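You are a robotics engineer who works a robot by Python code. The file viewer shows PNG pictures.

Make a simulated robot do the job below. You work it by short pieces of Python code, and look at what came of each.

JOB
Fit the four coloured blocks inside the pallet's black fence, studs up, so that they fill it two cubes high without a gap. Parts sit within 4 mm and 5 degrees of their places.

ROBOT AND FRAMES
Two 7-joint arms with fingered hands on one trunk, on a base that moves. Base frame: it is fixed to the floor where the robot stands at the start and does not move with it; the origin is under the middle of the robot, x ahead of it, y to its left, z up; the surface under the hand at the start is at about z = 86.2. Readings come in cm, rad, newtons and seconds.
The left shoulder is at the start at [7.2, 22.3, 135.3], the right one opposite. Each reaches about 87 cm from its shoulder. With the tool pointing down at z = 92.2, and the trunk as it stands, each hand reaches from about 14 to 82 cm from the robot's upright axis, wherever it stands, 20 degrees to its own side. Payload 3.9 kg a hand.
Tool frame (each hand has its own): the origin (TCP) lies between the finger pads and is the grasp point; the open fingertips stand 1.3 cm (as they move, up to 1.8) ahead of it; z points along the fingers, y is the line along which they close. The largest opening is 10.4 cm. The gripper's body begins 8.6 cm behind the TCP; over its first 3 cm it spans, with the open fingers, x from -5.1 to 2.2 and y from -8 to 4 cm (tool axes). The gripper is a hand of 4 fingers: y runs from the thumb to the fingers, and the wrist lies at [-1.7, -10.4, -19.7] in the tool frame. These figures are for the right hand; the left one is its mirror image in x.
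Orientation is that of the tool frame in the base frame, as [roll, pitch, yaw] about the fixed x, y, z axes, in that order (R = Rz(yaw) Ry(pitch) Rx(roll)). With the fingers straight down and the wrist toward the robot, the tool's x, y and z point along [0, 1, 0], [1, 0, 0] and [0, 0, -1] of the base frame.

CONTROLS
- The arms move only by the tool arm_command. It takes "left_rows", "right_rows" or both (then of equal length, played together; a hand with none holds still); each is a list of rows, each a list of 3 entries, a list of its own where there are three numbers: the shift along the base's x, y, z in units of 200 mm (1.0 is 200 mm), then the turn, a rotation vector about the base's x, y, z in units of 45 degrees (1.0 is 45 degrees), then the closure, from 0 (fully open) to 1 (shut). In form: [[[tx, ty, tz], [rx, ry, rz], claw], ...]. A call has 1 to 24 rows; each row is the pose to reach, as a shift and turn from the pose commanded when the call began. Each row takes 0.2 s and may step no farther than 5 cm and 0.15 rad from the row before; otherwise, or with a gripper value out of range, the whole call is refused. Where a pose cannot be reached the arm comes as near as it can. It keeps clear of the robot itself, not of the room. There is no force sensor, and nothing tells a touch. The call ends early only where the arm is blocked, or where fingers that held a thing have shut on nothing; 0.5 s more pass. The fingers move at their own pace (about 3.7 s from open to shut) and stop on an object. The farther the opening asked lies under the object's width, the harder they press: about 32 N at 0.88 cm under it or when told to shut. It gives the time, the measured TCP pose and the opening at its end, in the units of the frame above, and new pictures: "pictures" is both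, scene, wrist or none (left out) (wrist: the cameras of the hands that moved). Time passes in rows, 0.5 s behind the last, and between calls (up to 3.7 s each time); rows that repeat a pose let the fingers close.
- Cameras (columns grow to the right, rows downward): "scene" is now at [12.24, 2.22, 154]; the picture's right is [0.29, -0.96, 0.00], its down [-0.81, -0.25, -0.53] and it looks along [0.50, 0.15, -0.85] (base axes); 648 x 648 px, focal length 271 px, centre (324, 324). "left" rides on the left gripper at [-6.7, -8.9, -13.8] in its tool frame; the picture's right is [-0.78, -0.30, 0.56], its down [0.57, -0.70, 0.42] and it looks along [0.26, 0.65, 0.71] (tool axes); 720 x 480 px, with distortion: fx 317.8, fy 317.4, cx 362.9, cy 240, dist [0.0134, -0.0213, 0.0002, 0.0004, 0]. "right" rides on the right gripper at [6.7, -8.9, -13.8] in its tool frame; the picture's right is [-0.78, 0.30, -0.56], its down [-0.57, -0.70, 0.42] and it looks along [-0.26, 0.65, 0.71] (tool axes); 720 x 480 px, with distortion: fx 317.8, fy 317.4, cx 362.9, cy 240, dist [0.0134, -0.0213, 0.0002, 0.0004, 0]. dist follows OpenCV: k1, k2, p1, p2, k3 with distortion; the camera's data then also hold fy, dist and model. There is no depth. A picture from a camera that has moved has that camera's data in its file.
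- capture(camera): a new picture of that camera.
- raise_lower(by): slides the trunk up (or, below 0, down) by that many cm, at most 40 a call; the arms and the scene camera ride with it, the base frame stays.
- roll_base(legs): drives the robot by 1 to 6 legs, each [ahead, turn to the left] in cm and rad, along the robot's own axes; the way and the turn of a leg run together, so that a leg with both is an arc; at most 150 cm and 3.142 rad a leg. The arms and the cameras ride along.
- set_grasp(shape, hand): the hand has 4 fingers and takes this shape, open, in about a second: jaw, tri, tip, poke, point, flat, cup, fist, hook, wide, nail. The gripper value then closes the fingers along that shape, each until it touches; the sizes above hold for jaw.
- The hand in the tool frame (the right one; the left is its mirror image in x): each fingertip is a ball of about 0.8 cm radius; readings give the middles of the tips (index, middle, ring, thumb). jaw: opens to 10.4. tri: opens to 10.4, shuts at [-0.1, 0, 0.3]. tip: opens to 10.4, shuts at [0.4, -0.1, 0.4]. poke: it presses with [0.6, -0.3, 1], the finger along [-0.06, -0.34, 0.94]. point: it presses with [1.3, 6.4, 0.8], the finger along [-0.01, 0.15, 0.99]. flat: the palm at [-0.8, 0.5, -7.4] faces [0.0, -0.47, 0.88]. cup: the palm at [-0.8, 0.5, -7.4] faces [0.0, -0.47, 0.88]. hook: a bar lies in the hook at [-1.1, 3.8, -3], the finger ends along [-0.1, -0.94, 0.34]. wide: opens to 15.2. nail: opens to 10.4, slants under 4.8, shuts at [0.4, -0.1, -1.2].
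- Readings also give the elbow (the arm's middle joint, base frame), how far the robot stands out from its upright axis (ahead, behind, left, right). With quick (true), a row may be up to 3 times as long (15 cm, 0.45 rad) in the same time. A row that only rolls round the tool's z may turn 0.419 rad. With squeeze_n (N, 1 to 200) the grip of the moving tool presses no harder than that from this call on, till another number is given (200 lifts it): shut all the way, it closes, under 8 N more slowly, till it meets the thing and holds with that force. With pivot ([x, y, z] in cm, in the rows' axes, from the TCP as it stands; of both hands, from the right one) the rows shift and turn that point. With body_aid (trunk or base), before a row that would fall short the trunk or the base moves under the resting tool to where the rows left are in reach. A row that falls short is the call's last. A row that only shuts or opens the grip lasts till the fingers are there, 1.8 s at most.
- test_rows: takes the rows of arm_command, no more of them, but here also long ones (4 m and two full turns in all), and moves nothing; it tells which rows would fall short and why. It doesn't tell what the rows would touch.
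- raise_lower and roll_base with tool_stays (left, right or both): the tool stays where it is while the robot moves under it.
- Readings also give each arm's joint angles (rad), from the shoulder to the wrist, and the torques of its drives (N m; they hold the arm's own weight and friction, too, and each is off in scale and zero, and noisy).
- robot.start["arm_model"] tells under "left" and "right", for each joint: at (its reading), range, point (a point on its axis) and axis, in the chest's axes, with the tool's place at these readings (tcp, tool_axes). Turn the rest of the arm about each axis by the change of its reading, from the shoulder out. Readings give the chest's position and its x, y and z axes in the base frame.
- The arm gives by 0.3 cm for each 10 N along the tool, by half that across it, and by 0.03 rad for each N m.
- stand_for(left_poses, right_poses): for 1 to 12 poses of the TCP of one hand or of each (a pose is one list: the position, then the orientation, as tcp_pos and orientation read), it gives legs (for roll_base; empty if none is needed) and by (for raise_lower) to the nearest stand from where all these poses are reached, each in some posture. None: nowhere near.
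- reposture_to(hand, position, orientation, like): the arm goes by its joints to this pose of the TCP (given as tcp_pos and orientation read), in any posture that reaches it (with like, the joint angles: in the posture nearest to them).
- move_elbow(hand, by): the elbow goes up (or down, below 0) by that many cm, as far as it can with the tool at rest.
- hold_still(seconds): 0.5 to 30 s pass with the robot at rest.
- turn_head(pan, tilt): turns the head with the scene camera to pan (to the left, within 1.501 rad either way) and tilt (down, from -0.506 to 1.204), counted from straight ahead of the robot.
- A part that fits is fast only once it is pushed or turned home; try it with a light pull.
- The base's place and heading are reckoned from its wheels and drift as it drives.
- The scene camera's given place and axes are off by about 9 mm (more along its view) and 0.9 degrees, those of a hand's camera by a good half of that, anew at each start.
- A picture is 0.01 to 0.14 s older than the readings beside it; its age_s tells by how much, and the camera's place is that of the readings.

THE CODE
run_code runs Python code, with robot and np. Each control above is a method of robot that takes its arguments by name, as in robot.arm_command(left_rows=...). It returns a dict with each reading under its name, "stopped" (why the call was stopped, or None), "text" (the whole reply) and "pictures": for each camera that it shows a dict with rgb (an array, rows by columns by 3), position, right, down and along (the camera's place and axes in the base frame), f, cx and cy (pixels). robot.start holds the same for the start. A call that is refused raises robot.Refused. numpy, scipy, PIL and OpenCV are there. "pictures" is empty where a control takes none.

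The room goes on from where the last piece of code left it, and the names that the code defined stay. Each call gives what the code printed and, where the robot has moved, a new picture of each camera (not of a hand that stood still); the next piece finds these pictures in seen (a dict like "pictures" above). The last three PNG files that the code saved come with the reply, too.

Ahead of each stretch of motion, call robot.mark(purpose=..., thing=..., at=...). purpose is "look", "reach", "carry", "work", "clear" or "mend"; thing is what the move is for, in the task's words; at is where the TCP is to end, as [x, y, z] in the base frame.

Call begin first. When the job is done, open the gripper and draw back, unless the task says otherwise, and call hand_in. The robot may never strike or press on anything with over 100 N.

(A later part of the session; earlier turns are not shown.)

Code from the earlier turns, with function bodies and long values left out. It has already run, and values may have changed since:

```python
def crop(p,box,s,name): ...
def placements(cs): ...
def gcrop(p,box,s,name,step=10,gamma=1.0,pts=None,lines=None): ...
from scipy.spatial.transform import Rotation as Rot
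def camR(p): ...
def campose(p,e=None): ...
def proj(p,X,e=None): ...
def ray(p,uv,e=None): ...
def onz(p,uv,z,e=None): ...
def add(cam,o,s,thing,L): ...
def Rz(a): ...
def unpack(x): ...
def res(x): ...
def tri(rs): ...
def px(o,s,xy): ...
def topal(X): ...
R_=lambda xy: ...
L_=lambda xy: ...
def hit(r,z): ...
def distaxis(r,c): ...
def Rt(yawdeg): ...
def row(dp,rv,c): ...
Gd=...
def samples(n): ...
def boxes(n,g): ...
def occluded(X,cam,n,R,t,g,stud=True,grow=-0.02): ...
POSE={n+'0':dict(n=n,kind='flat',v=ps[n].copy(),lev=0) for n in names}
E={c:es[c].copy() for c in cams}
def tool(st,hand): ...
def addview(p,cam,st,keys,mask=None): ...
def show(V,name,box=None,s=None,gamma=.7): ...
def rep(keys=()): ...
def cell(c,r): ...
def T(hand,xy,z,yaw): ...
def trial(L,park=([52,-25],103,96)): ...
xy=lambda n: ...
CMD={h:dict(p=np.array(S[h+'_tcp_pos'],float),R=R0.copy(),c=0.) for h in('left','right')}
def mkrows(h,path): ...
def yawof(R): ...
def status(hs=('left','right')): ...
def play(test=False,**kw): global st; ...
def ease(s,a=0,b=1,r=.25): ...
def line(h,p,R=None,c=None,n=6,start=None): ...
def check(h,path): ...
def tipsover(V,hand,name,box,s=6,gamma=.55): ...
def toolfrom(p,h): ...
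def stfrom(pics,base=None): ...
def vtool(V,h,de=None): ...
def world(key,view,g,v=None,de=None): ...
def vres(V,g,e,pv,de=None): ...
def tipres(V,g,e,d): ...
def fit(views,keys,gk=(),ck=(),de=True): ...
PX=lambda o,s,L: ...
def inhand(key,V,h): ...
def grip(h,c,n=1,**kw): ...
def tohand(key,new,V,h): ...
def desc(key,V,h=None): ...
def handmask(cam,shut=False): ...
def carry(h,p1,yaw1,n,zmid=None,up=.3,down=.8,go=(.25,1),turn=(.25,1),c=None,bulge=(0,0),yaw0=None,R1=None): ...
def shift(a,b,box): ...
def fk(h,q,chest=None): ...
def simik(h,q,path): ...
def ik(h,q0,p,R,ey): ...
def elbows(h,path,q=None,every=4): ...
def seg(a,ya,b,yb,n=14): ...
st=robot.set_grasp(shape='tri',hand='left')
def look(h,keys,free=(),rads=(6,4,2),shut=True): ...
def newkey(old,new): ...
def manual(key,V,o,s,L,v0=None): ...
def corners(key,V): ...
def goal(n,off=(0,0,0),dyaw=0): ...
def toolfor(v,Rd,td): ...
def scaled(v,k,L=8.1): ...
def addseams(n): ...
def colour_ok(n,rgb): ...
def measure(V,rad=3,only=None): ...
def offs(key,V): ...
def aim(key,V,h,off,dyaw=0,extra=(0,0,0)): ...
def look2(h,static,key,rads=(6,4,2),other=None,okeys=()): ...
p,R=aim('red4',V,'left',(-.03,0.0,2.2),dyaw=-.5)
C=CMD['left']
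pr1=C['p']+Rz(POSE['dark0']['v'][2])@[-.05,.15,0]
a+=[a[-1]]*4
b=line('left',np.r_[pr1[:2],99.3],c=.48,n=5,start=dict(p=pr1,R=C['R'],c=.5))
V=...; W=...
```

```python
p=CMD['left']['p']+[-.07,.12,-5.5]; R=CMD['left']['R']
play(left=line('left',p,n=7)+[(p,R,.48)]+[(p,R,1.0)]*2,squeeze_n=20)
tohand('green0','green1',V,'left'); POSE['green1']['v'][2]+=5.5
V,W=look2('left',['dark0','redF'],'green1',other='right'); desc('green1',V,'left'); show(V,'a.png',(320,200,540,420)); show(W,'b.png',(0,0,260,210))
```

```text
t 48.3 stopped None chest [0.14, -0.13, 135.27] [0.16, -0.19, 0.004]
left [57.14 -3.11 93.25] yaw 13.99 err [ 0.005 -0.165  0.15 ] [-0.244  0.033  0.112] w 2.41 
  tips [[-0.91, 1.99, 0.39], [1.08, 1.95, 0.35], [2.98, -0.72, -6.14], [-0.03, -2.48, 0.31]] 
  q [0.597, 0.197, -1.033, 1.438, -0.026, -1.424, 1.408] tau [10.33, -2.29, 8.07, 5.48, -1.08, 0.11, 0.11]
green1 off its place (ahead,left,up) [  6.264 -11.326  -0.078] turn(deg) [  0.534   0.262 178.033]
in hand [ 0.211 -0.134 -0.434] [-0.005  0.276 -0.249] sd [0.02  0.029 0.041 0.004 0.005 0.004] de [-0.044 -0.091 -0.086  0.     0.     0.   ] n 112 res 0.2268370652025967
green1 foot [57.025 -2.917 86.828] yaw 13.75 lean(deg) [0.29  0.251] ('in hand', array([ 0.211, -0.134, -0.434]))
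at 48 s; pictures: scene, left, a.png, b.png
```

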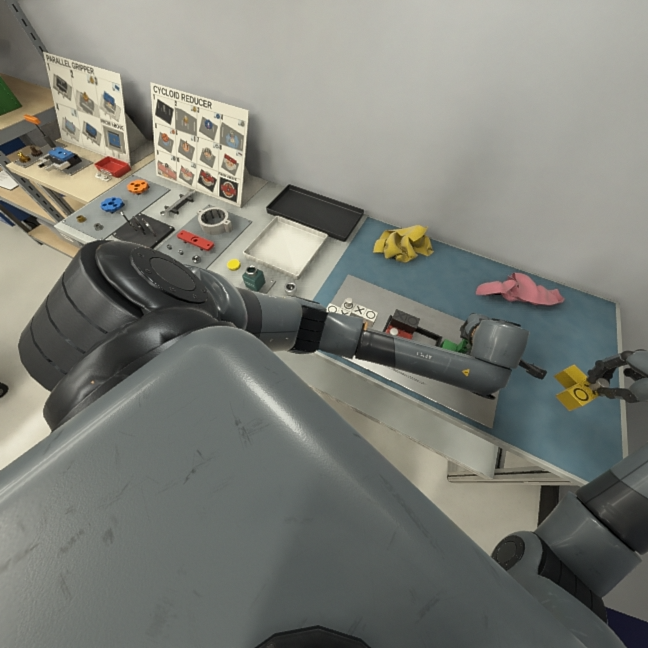

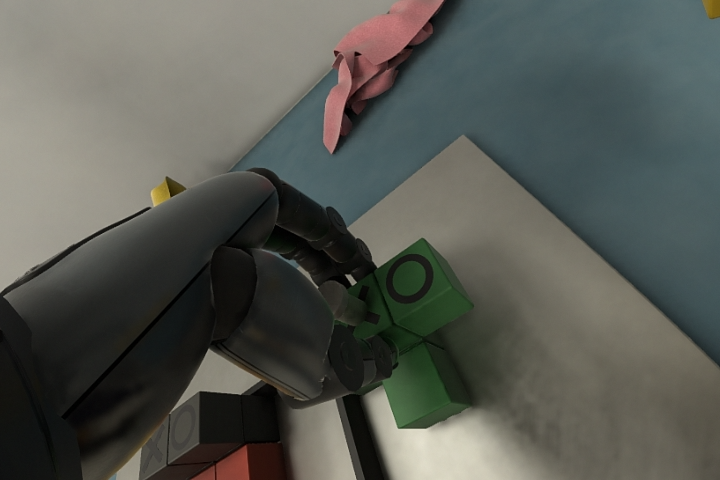

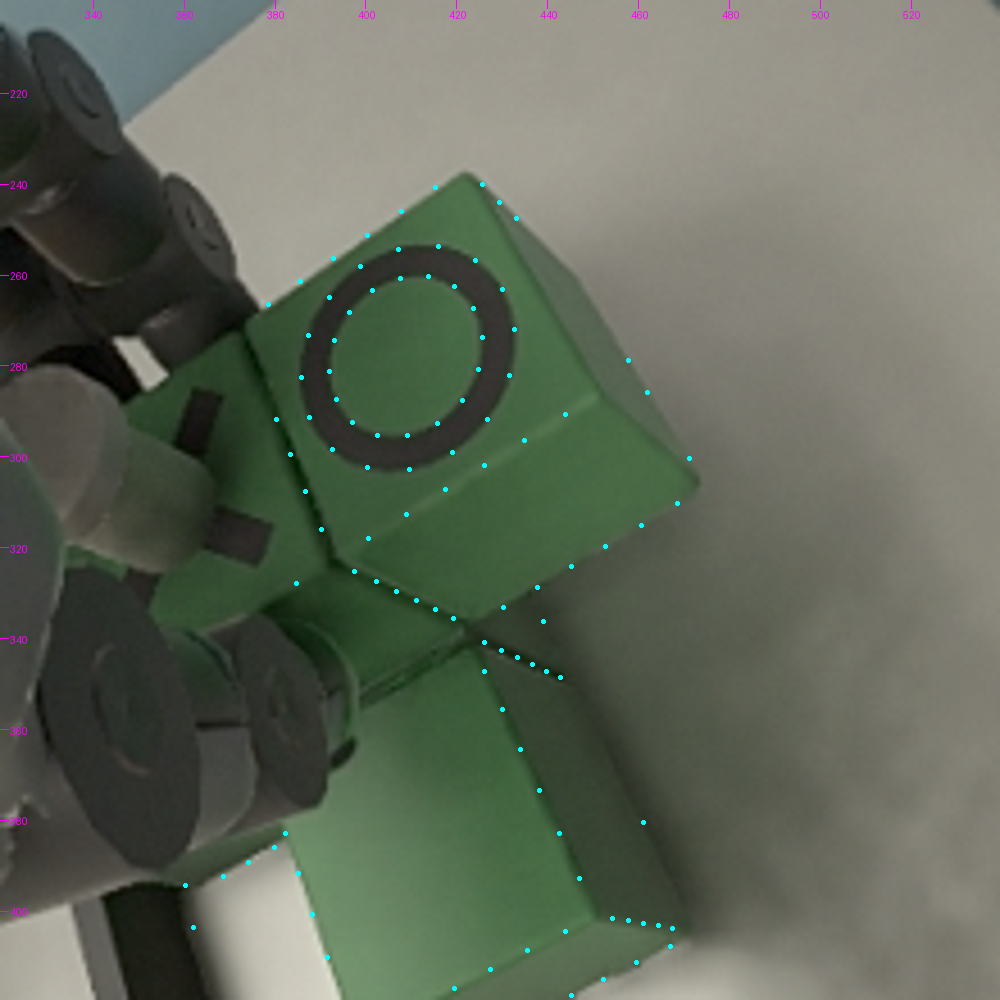

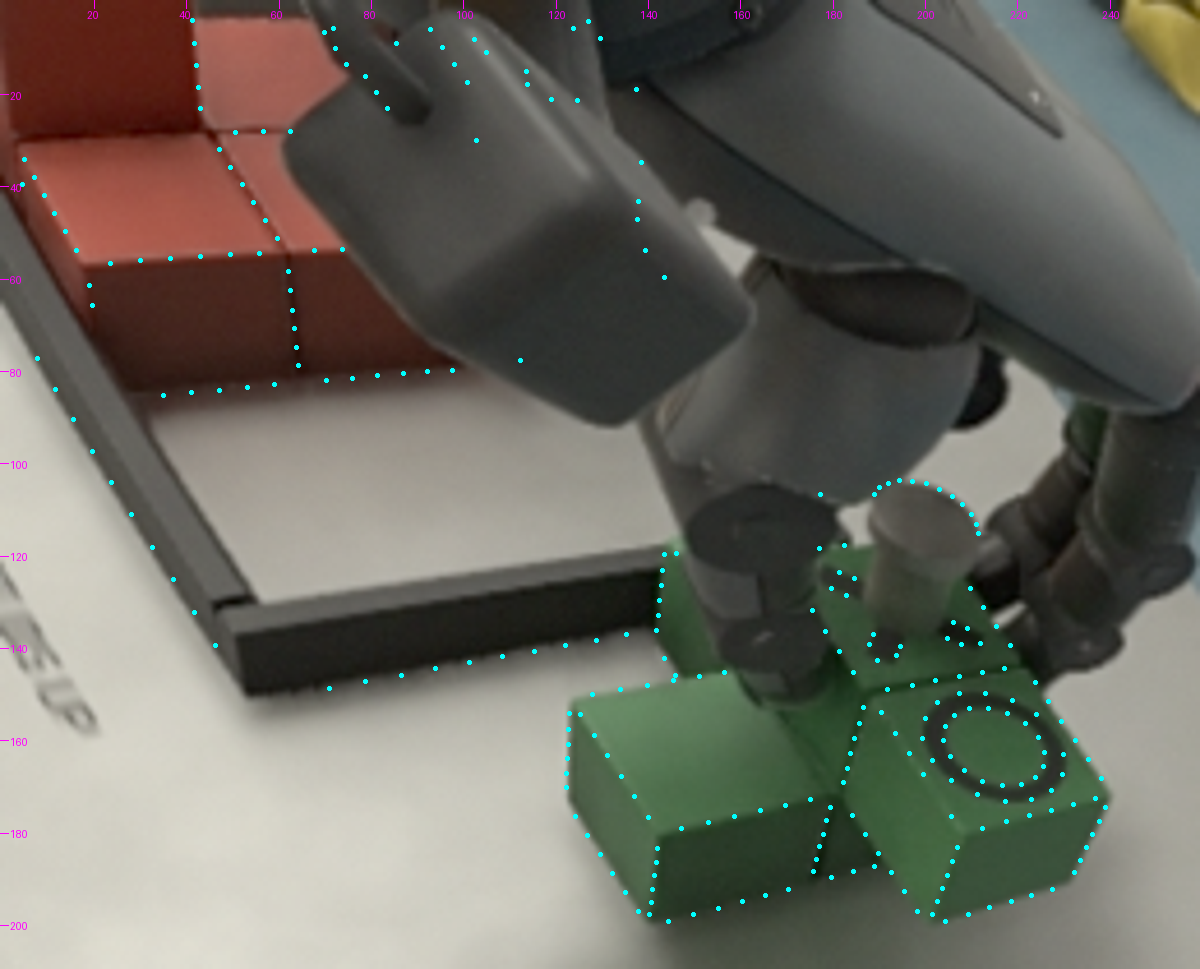

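```python
Rh,th=toolfor(scaled(POSE['green1']['v'],0,6),*goal('green',(-.2,-1.0,4.4))); print(th,yawof(Rh))
pl=carry('left',th,yawof(Rh),36,zmid=100.9,up=.22,down=.84,go=(.14,.86),turn=(.1,.86)); check('left',pl)
idx=list(range(1,36,2))+[35]
r=robot.test_rows(left_rows=mkrows('left',[pl[i] for i in idx]+[(th+[0,1,-4.4],Rh,1)])); print(r['text'])
if 'every row' in r['text']:
    robot.mark(purpose='carry',thing='green block',at=[*map(float,cell(2,2)),93.2])
    play(left=pl); print(st['left_elbow'])
    newkey('green1','green2'); V,W=look2('left',['dark0','redF'],'green2',other='right'); show(V,'a.png',(300,180,600,480)); show(W,'b.png',(0,0,260,210))
```

```text
[47.814  5.436 97.672] -164.03348184208525
left 36 max step 1.313131313131322 0.12896932352772714
every row is in reach
left fingertips at the last pose, as now bent (base frame): [[45.7, 6.7, 92.9], [46.2, 4.8, 92.9], [49.3, 3.7, 99.4], [50.1, 7.0, 93.0]]
t 56.9 stopped None chest [0.18, -0.12, 135.32] [0.16, -0.19, 0.004]
left [47.84  5.33 97.9 ] yaw -163.97 err [ 0.026 -0.106  0.228] [-0.009  0.033  0.065] w 2.4 
  tips [[-0.91, 1.99, 0.39], [1.08, 1.95, 0.35], [2.98, -0.54, -6.44], [-0.03, -2.48, 0.31]] 
  q [0.977, 0.545, -1.056, 1.443, 1.731, -1.726, -1.833] tau [13.14, 5.58, 12.55, 3.19, 0.15, -0.28, 0.16]
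[33.41, 30.23, 123.5]
green2 off its place (ahead,left,up) [-0.092 -1.287  4.523] turn(deg) [-0.999 -0.302  0.146]
in hand [ 0.193 -0.145 -0.452] [ 0.881  0.442 -0.15 ] sd [0.018 0.028 0.026 0.004 0.004 0.003] de [ 0.062 -0.008  0.014 -0.001  0.001 -0.001] n 117 res 0.3068823526772383
at 57 s; pictures: scene, left, a.png, b.png
```

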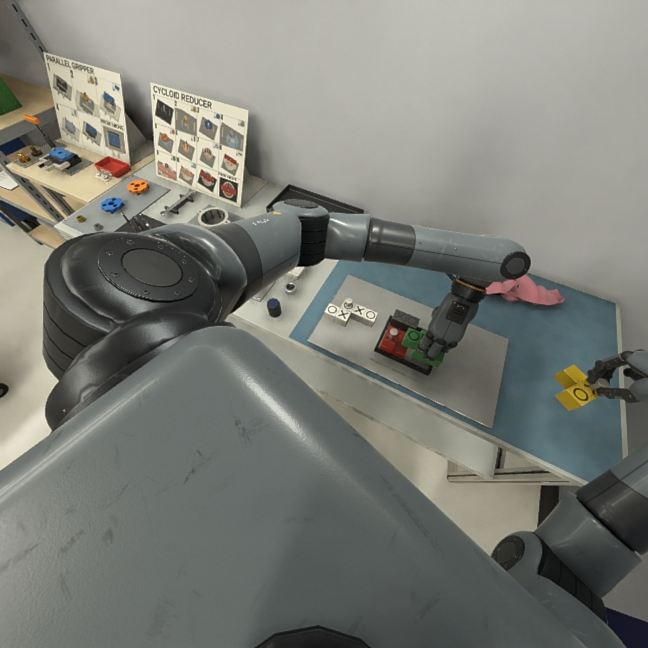

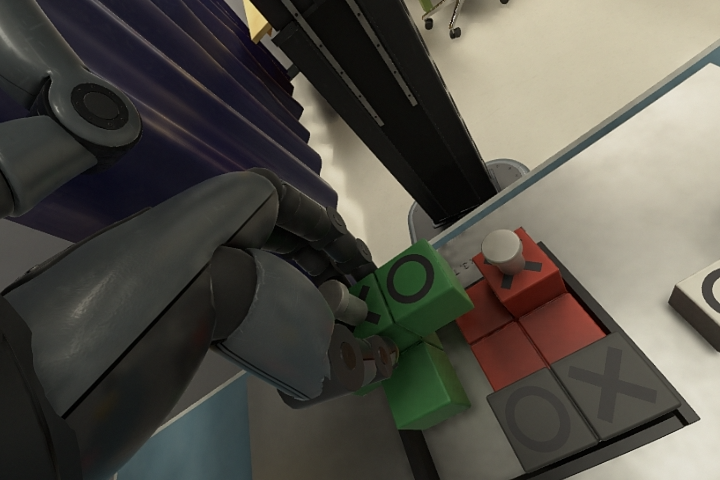

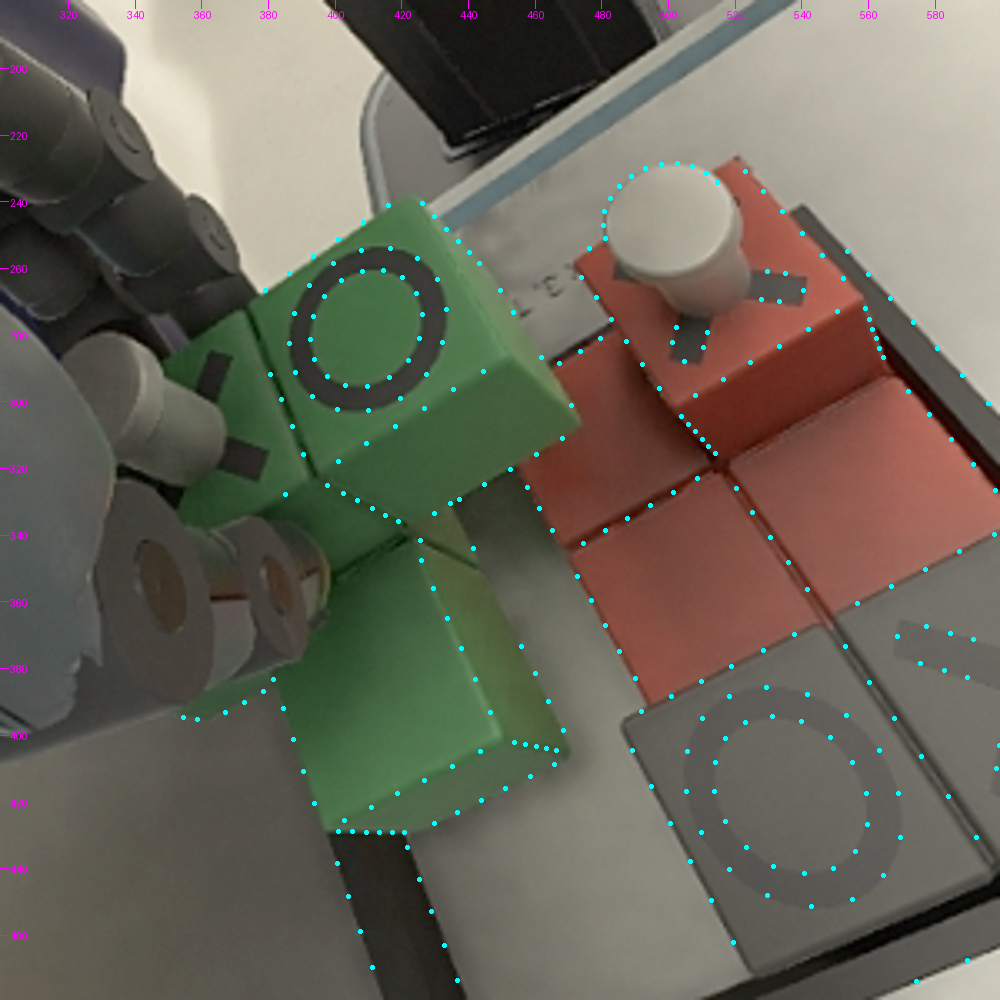

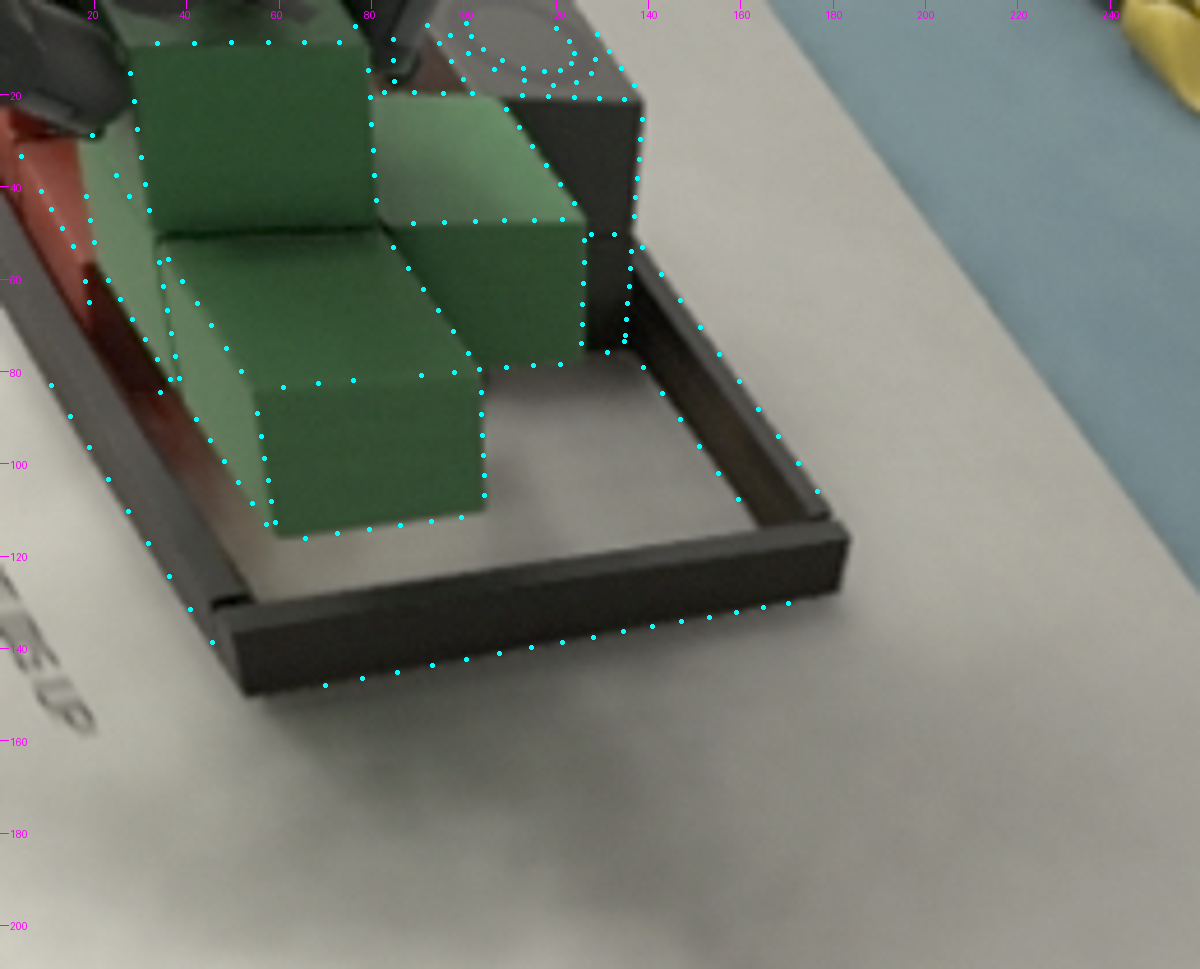

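```python
for rad in(2,2): measure(V,rad); measure(W,rad); sd=fit([V,W],['green2','redF'])
offs('green2',V); offs('redF',V)
p,R=aim('green2',V,'left',(-.06,-.6,2.6)); p2,_=aim('green2',V,'left',(-.06,0.05,2.4))
play(left=line('left',p,R,n=5)+line('left',p2,R,n=4,start=dict(p=p,R=R,c=1.)))
newkey('green2','green3'); newkey('redF','redG'); V,W=look2('left',['dark0','redG'],'green3',other='right')
for rad in(2,2): measure(V,rad); measure(W,rad); sd=fit([V,W],['green3','redG'])
offs('green3',V); offs('redG',V)
show(V,'a.png',(300,180,600,480)); show(W,'b.png',(0,0,260,210))
```

```text
green2 off its place (ahead,left,up) [-0.093 -1.282  4.52 ] turn(deg) [-0.998 -0.286  0.136]
redF off its place (ahead,left,up) [-0.033 -0.13   0.   ] turn(deg) [ 0.    0.   -0.33]
t 59.1 stopped None chest [0.18, -0.14, 135.32] [0.16, -0.19, 0.004]
left [47.58  6.62 95.78] yaw -164.36 err [ 0.035 -0.012  0.219] [ 0.092  0.006 -0.199] w 2.37 
  tips [[-0.91, 1.99, 0.39], [1.08, 2.1, 0.39], [2.98, -0.54, -6.44], [0.12, -2.42, 0.34]] 
  q [0.953, 0.545, -1.079, 1.417, 1.705, -1.723, -1.868] tau [12.61, 6.34, 11.75, 3.0, 0.1, -0.61, 0.28]
green3 off its place (ahead,left,up) [-0.052  0.099  2.425] turn(deg) [ 0.018 -0.077 -1.063]
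in hand [ 0.233 -0.139 -0.443] [ 1.015  0.518 -0.967] sd [0.024 0.036 0.024 0.005 0.004 0.004] de [-0.028 -0.063  0.    -0.001  0.001  0.   ] n 85 res 0.265772927664428
green3 off its place (ahead,left,up) [-0.055  0.101  2.425] turn(deg) [-0.004 -0.082 -1.051]
redG off its place (ahead,left,up) [0.028 0.032 0.   ] turn(deg) [ 0.     0.    -1.692]
at 59 s; pictures: scene, left, a.png, b.png
```

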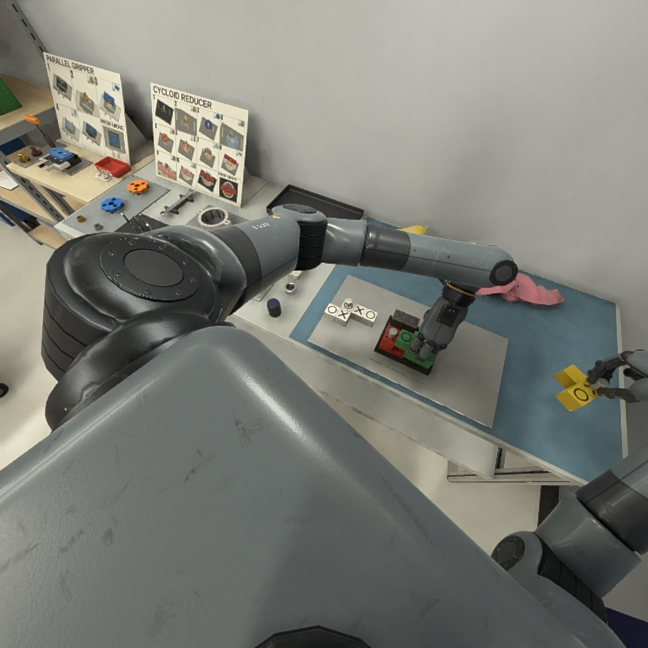

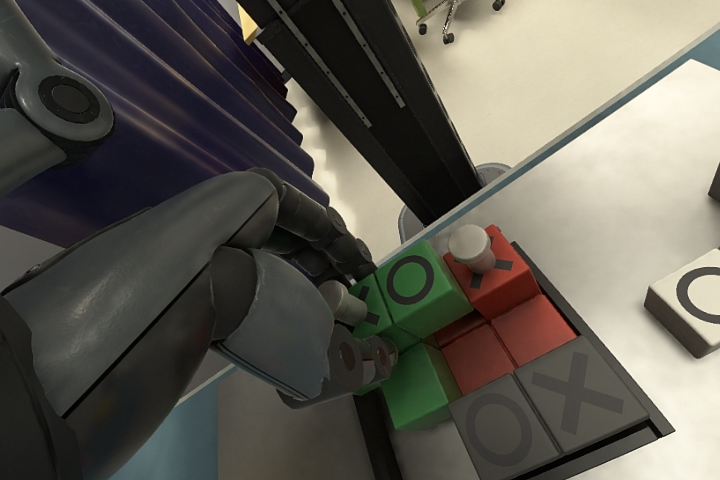

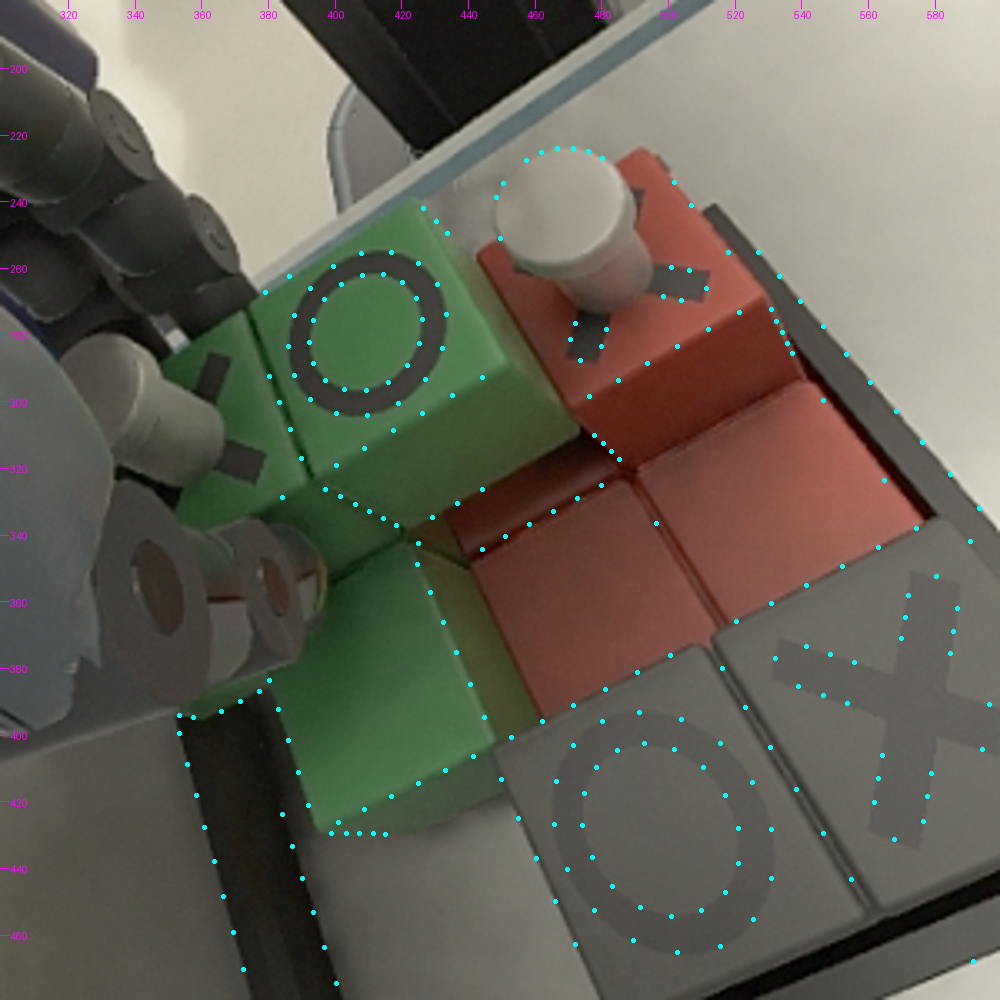

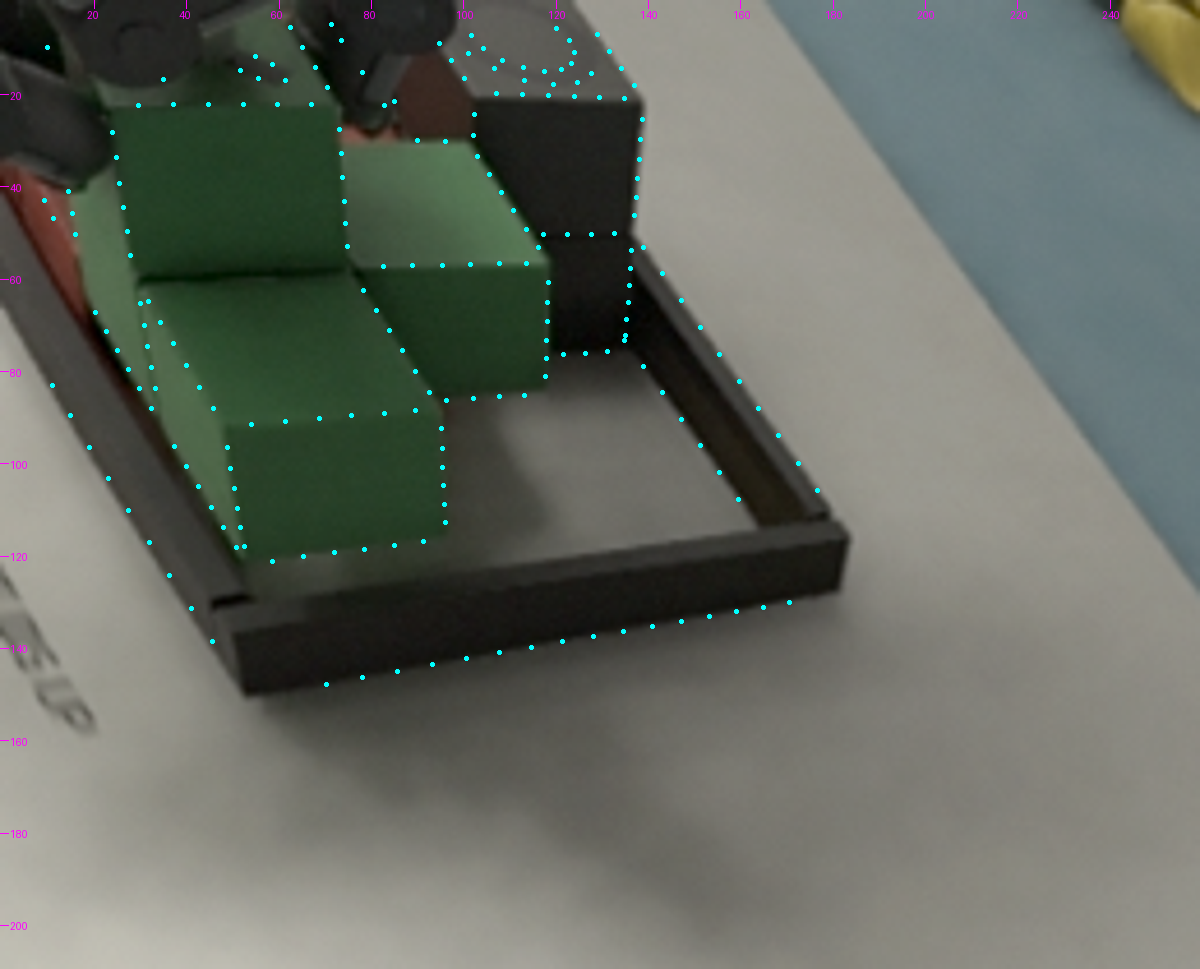

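```python
p,R=aim('green3',V,'left',(-.06,-.01,2.1),dyaw=-.4)
play(left=line('left',p,R,n=2)+line('left',p+[0,0,-2.12],R,n=7,start=dict(p=p,R=R,c=1.)))
newkey('green3','green4'); V,W=look2('left',['dark0','redG'],'green4',other='right')
for rad in(2,2): measure(V,rad); measure(W,rad); sd=fit([V,W],['green4','redG'])
offs('green4',V); offs('redG',V)
show(V,'a.png',(300,180,600,480)); show(W,'b.png',(0,0,260,210))
```

```text
t 61.0 stopped None chest [0.15, -0.11, 135.32] [0.16, -0.19, 0.004]
left [47.61  6.52 93.3 ] yaw -163.96 err [ 0.034 -0.002  0.184] [-0.064  0.114 -0.445] w 2.37 
  tips [[-0.91, 1.99, 0.39], [1.05, 2.04, 0.38], [2.98, -0.54, -6.44], [0.06, -2.39, 0.22]] 
  q [0.935, 0.504, -1.098, 1.347, 1.674, -1.693, -1.906] tau [12.16, 4.85, 10.4, 2.37, -0.14, -0.22, 0.05]
green4 off its place (ahead,left,up) [-0.035  0.053 -0.024] turn(deg) [ 0.137 -0.11  -0.174]
in hand [ 0.212 -0.145 -0.436] [ 0.813  0.623 -0.532] sd [0.032 0.046 0.026 0.006 0.006 0.005] de [-0.046 -0.034 -0.013 -0.    -0.     0.   ] n 72 res 0.25555654895680663
green4 off its place (ahead,left,up) [-0.034  0.055 -0.026] turn(deg) [ 0.139 -0.113 -0.18 ]
redG off its place (ahead,left,up) [0.034 0.038 0.   ] turn(deg) [ 0.     0.    -1.809]
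at 61 s; pictures: scene, left, a.png, b.png
```

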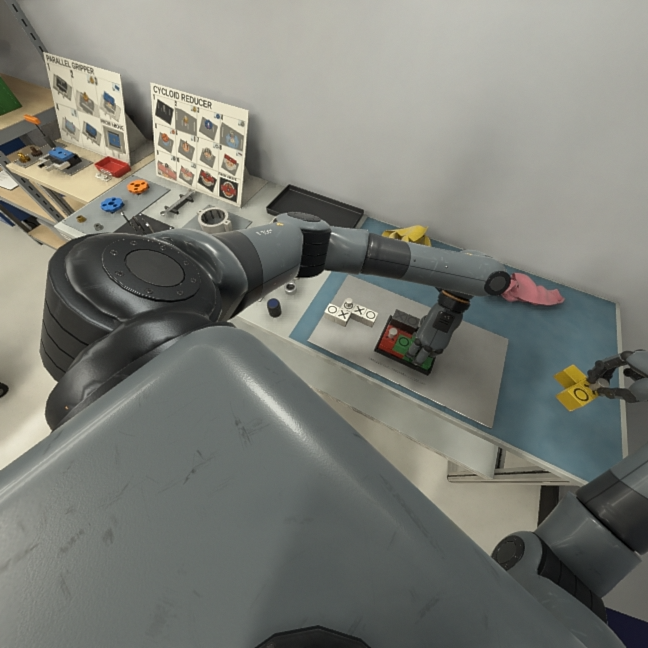

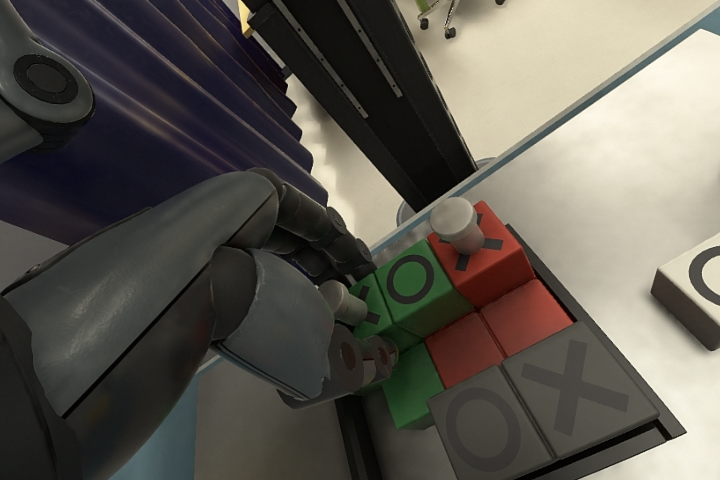

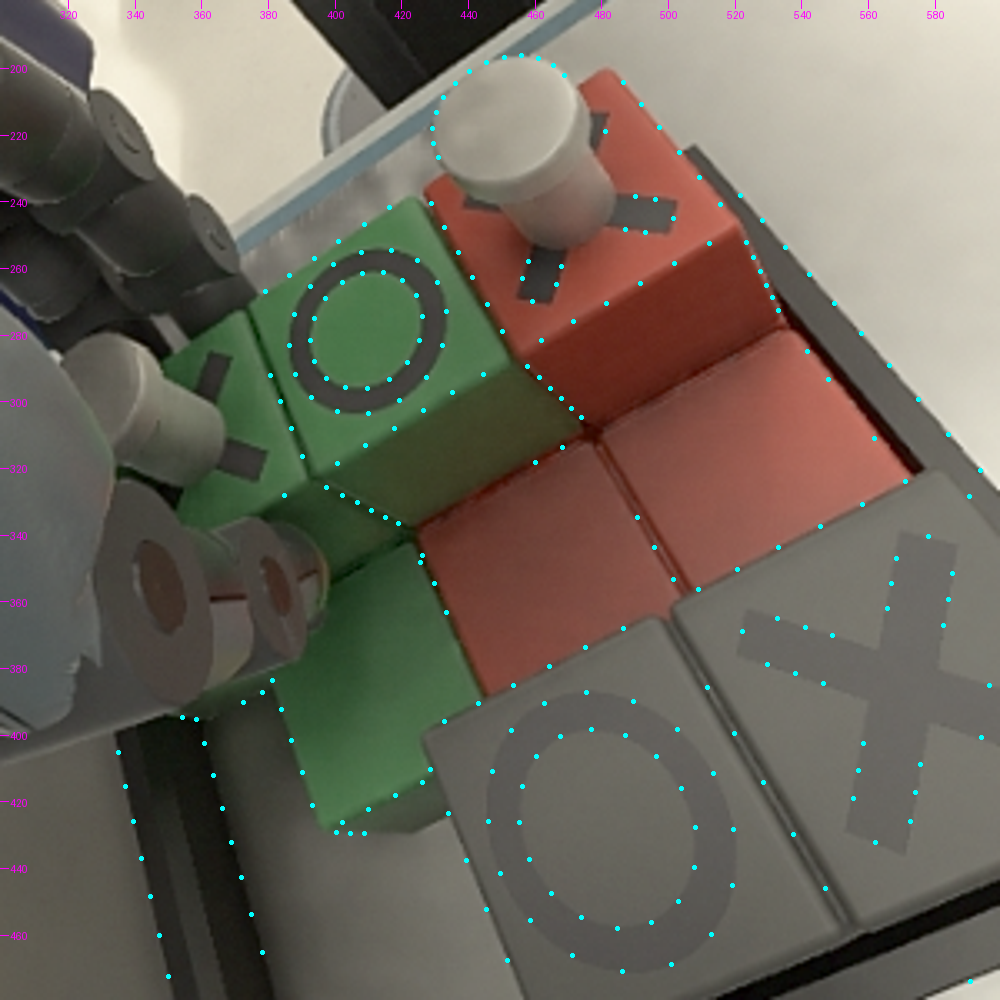

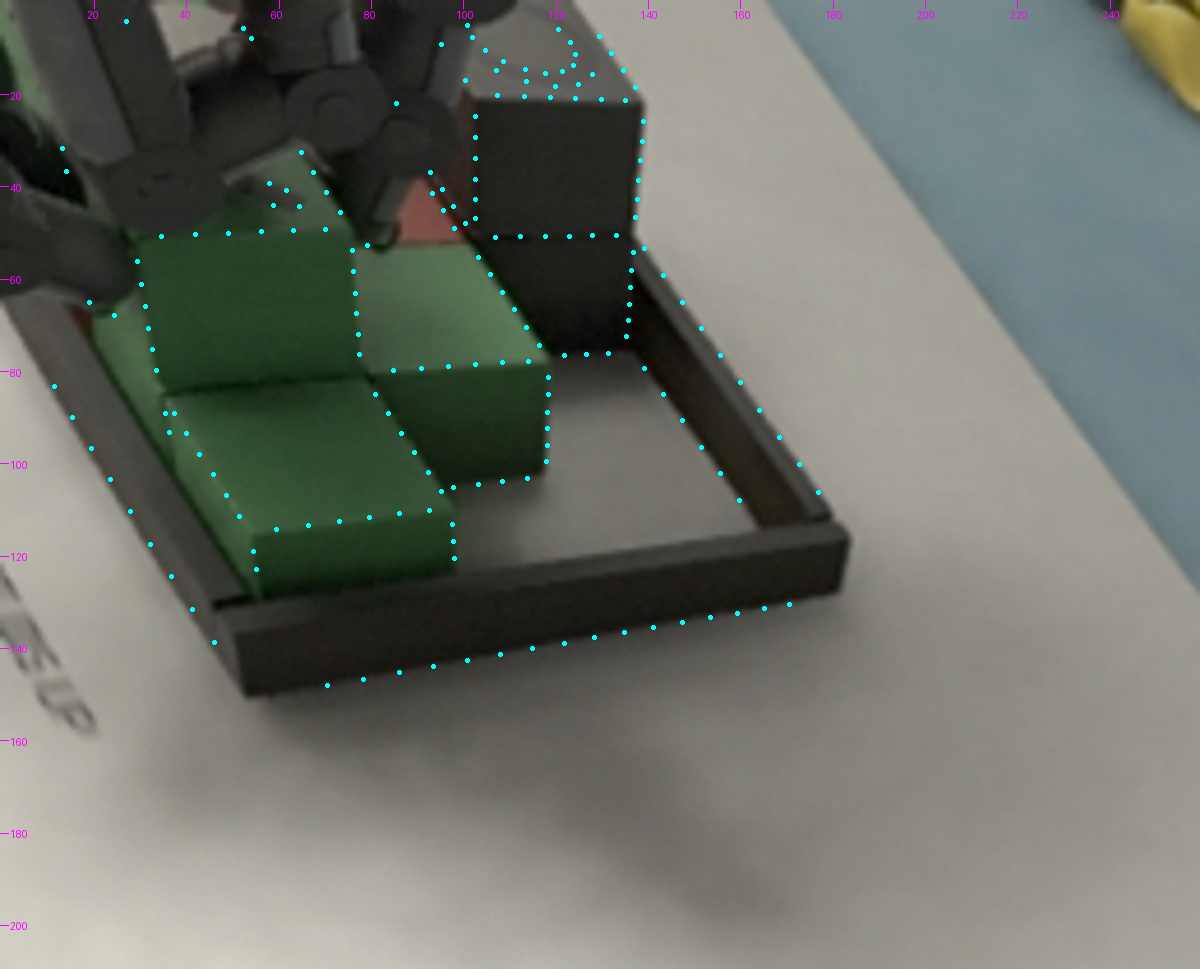

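```python
C=CMD['left']
robot.mark(purpose='clear',thing='green block',at=[float(C['p'][0]),float(C['p'][1]),99.8])
a=[(C['p'],C['R'],.55)]*2
play(left=a+line('left',np.r_[C['p'][:2],99.6],c=.55,n=6))
if not st['stopped']:
    w=POSE['white0']['v']; robot.mark(purpose='reach',thing='white block',at=[float(w[0]),float(w[1]),92.0])
    pw=np.r_[w[:2],95.6]-Rt(-121)@[.25,.25,0]
    play(left=carry('left',pw,-121,13,zmid=99.8,down=.6,go=(0,.95),turn=(0,1),c=.66)); print(st['left_elbow'])
Rh,th=toolfor(scaled(POSE['yellow2']['v'],1.15),*goal('yellow',(.8,-.8,7.8))); print(th,yawof(Rh),Rh[:,2])
pr=carry('right',th,yawof(Rh),16,go=(0,1),turn=(0.2,1),R1=Rh); check('right',pr)
qq=elbows('right',pr); print(qq); qq=elbows('right',[(th-[0,0,z],Rh,1) for z in(2,4,6,8)],qq); print(qq)
```

```text
t 64.1 stopped None chest [0.14, -0.14, 135.23] [0.16, -0.19, 0.004]
left [47.66  6.35 99.77] yaw -163.96 err [ 0.084 -0.172  0.17 ] [-0.032  0.004 -0.447] w 4.74 
  tips [[-1.0, 3.12, 0.44], [1.14, 3.15, 0.39], [2.99, -0.76, -5.42], [-0.08, -3.14, 0.3]] 
  q [0.991, 0.59, -1.042, 1.496, 1.766, -1.759, -1.796] tau [12.77, 5.3, 11.67, 2.34, 0.13, -0.25, 0.08]
t 67.0 stopped None chest [0.13, -0.1, 135.25] [0.16, -0.19, 0.004]
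left [47.56 28.18 95.65] yaw -121.17 err [-0.025 -0.069  0.05 ] [ 0.119  0.263 -0.169] w 3.34 
  tips [[-0.89, 2.65, 0.36], [1.05, 2.5, 0.47], [2.99, -0.76, -5.42], [-0.03, -2.62, 0.39]] 
  q [0.606, 1.114, -0.805, 1.6, 1.881, -1.454, -1.691] tau [9.98, 13.21, 12.32, 2.2, 0.11, -0.08, 0.09]
[22.15, 45.85, 125.64]
[ 53.065   2.881 103.076] 77.62178266373655 [ 0.011  0.097 -0.995]
right 16 max step 2.28312641600851 0.05897531712201435
right elbow min [ 18.472 -23.178 108.759] max [ 20.68  -15.559 109.9  ] end [ 19.807 -15.559 109.9  ] margin [1.461 0.221 2.355 0.629 2.321 0.316 2.178]
[ 0.377 -0.181 -0.211  1.721  0.541 -1.651 -0.824]
right elbow min [ 18.197 -16.285 109.039] max [ 19.279 -15.767 109.61 ] end [ 18.197 -16.285 109.039] margin [1.462 0.226 2.336 0.824 2.314 0.399 2.058]
[ 0.31  -0.161 -0.229  1.572  0.548 -1.475 -0.944]
at 67 s; pictures: scene, left
```

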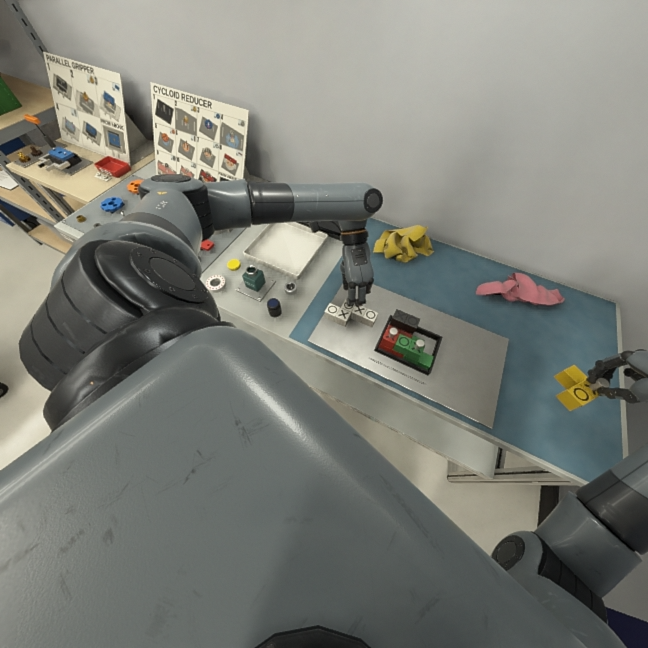

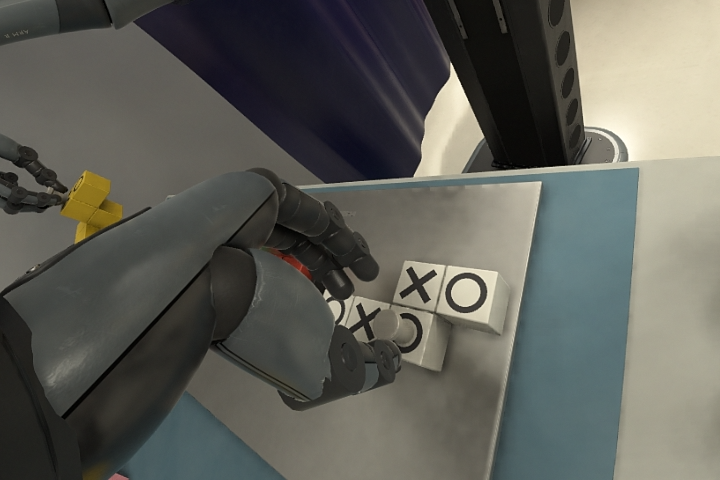

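```python
POSE['greenF']=dict(n='green',kind='flat',lev=0,v=np.r_[cell(2,2),POSE['dark0']['v'][2]+np.pi])
W=look('right',['dark0','greenF','redG','yellow2'],['greenF','yellow2'],rads=(3,2)); offs('greenF',W)
Rh,th=toolfor(scaled(POSE['yellow2']['v'],1.15),*goal('yellow',(.8,-1.2,4.4)))
pr=carry('right',th,yawof(Rh),20,zmid=105,down=.45,go=(0,.92),turn=(0,.75),R1=Rh); check('right',pr)
r=robot.test_rows(right_rows=mkrows('right',pr)); print(r['text'])
if 'every row' in r['text']:
    robot.mark(purpose='carry',thing='yellow block',at=[*map(float,cell(3,1)),95.3])
    play(right=pr); print(st['right_elbow'])
    newkey('yellow2','yellow3'); V,=look2('right',['dark0','redG','greenF'],'yellow3'); show(V,'a.png',(150,140,420,420))
```

```text
de [-0.041 -0.073  0.073 -0.    -0.    -0.   ] tool [ 58.109 -24.086 104.955] res 0.1807508573747059 {'greenF': array([0.018, 0.032, 0.005]), 'yellow2': array([0.031, 0.031, 0.052, 0.005, 0.005, 0.004])} {'dark0': 107, 'greenF': 119, 'redG': 15, 'yellow2': 133}
greenF foot [47.896  6.275 86.906] yaw -164.63 lean(deg) [0. 0.] ('in hand', array([29.853, 11.589, 11.275]))
yellow2 foot [ 57.975 -24.241  96.595] yaw 66.90 lean(deg) [3.186 3.842] ('in hand', array([0.075, 0.375, 1.587]))
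greenF off its place (ahead,left,up) [-0.033 -0.005  0.   ] turn(deg) [ 0.     0.    -0.347]
right 20 max step 2.0545913414617156 0.051824779276699394
every row is in reach
right fingertips at the last pose, as now bent (base frame): [[52.7, 4.0, 99.4], [54.4, 3.1, 99.5], [56.1, 0.8, 106.0], [53.1, 1.7, 99.4]]
t 71.3 stopped None chest [0.13, -0.08, 135.25] [0.16, -0.19, 0.004]
right [53.27  2.44 99.72] yaw 78.70 err [ 0.057 -0.031  0.076] [ 0.164 -0.199 -0.005] w 0.62 
  tips [[0.86, 1.45, 0.48], [-1.13, 0.78, 0.31], [-2.98, -0.36, -6.52], [-0.11, -0.79, 0.22]] 
  q [0.429, 0.213, -0.48, 1.712, 0.895, -1.367, -0.646] tau [14.31, -1.96, 3.02, 9.03, -0.09, 1.08, 0.25]
[22.24, -26.05, 110.42]
yellow3 off its place (ahead,left,up) [ 0.754 -1.191  4.396] turn(deg) [0.568 0.68  0.922]
in hand [0.102 0.344 1.546] [ 0.081  5.928 27.896] sd [0.029 0.031 0.048 0.005 0.005 0.004] de [ 0.186 -0.005  0.02   0.001  0.    -0.001] n 145 res 0.17027055592520074
at 71 s; pictures: scene, right, a.png
```

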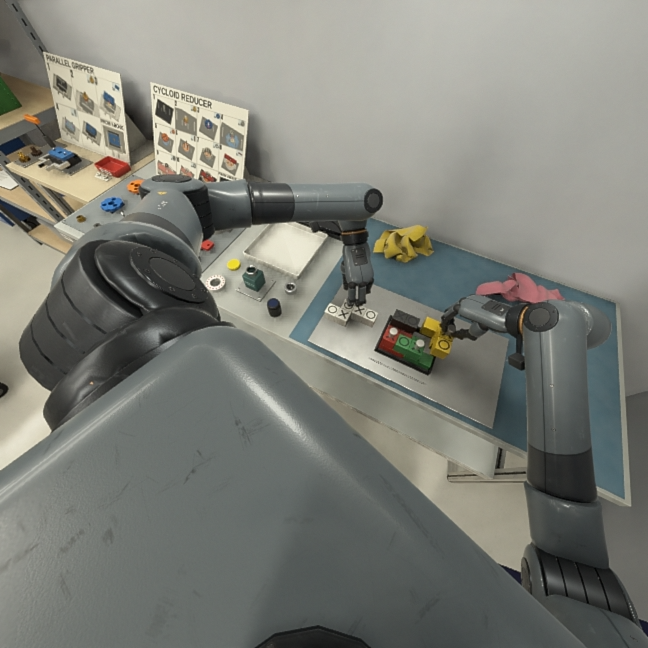

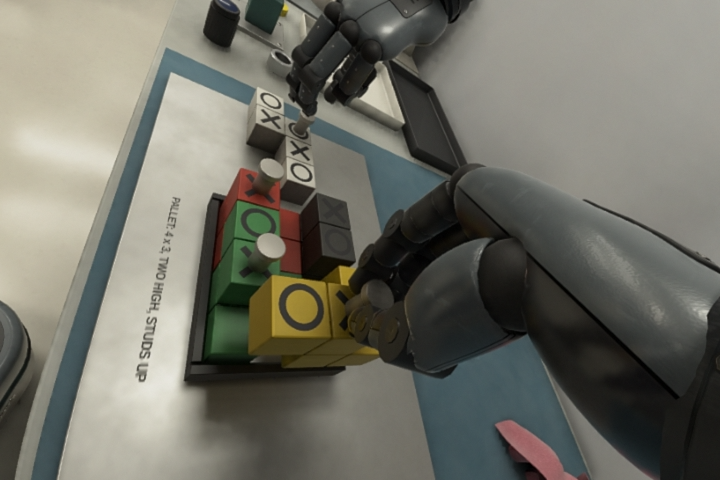

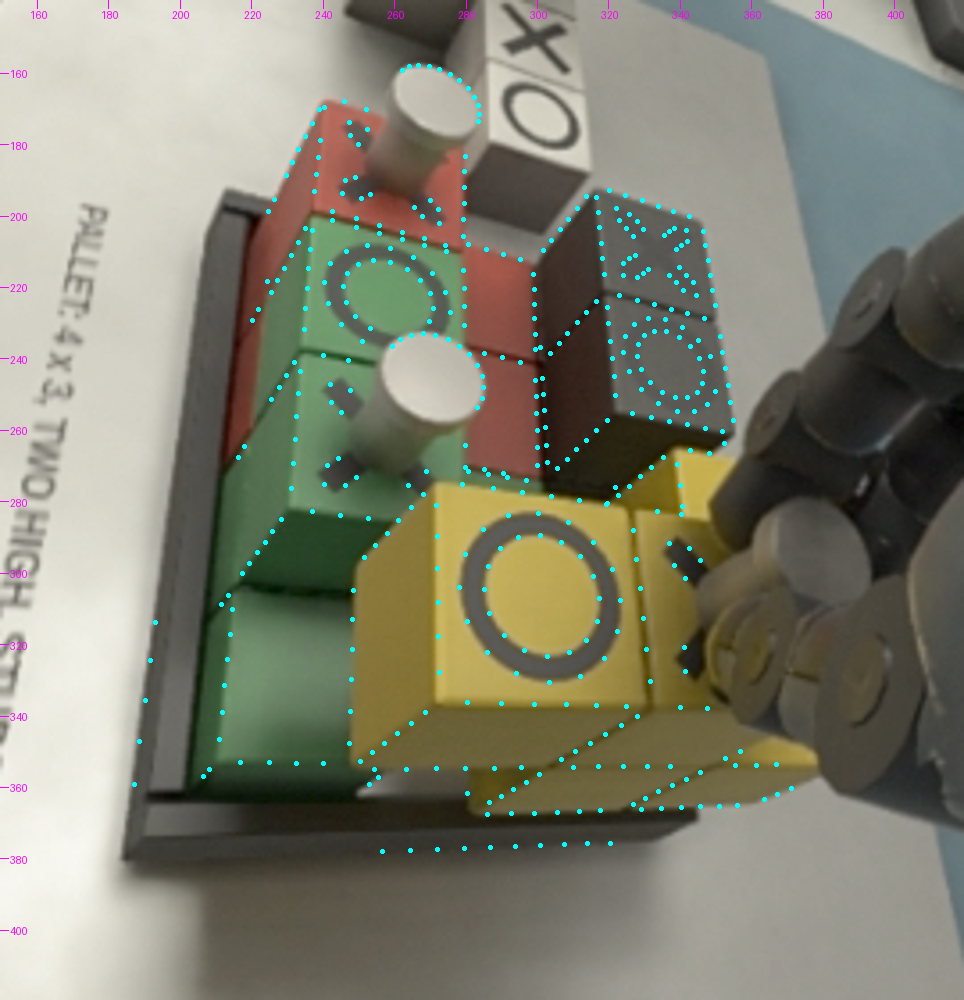

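```python
p,R=aim('yellow3',V,'right',(.4,-.55,2.7)); p2,_=aim('yellow3',V,'right',(.08,-.1,2.35))
play(right=line('right',p,R,n=5)+line('right',p2,R,n=3,start=dict(p=p,R=R,c=1.))); print(st['right_elbow'])
newkey('yellow3','yellow4'); V,=look2('right',['dark0','redG','greenF','white0'],'yellow4'); show(V,'a.png',(170,140,420,400))
```

```text
t 73.2 stopped None chest [0.13, -0.09, 135.26] [0.16, -0.19, 0.004]
right [52.06  3.5  97.41] yaw 77.62 err [-0.083  0.108 -0.191] [ 0.298  0.067 -0.225] w 0.59 
  tips [[0.86, 1.45, 0.48], [-1.06, 0.73, 0.3], [-2.98, -0.36, -6.52], [-0.11, -0.79, 0.22]] 
  q [0.391, 0.223, -0.541, 1.719, 0.855, -1.293, -0.627] tau [12.84, -2.03, 3.09, 9.21, -0.09, 1.05, 0.27]
[20.91, -26.25, 110.04]
yellow4 off its place (ahead,left,up) [ 0.072 -0.057  2.212] turn(deg) [ 0.37  -0.103 -0.405]
in hand [0.1   0.325 1.557] [-0.101  5.566 27.574] sd [0.028 0.031 0.047 0.005 0.005 0.004] de [ 0.016  0.076  0.064  0.001 -0.     0.   ] n 143 res 0.1789362170907642
at 73 s; pictures: scene, right, a.png
```

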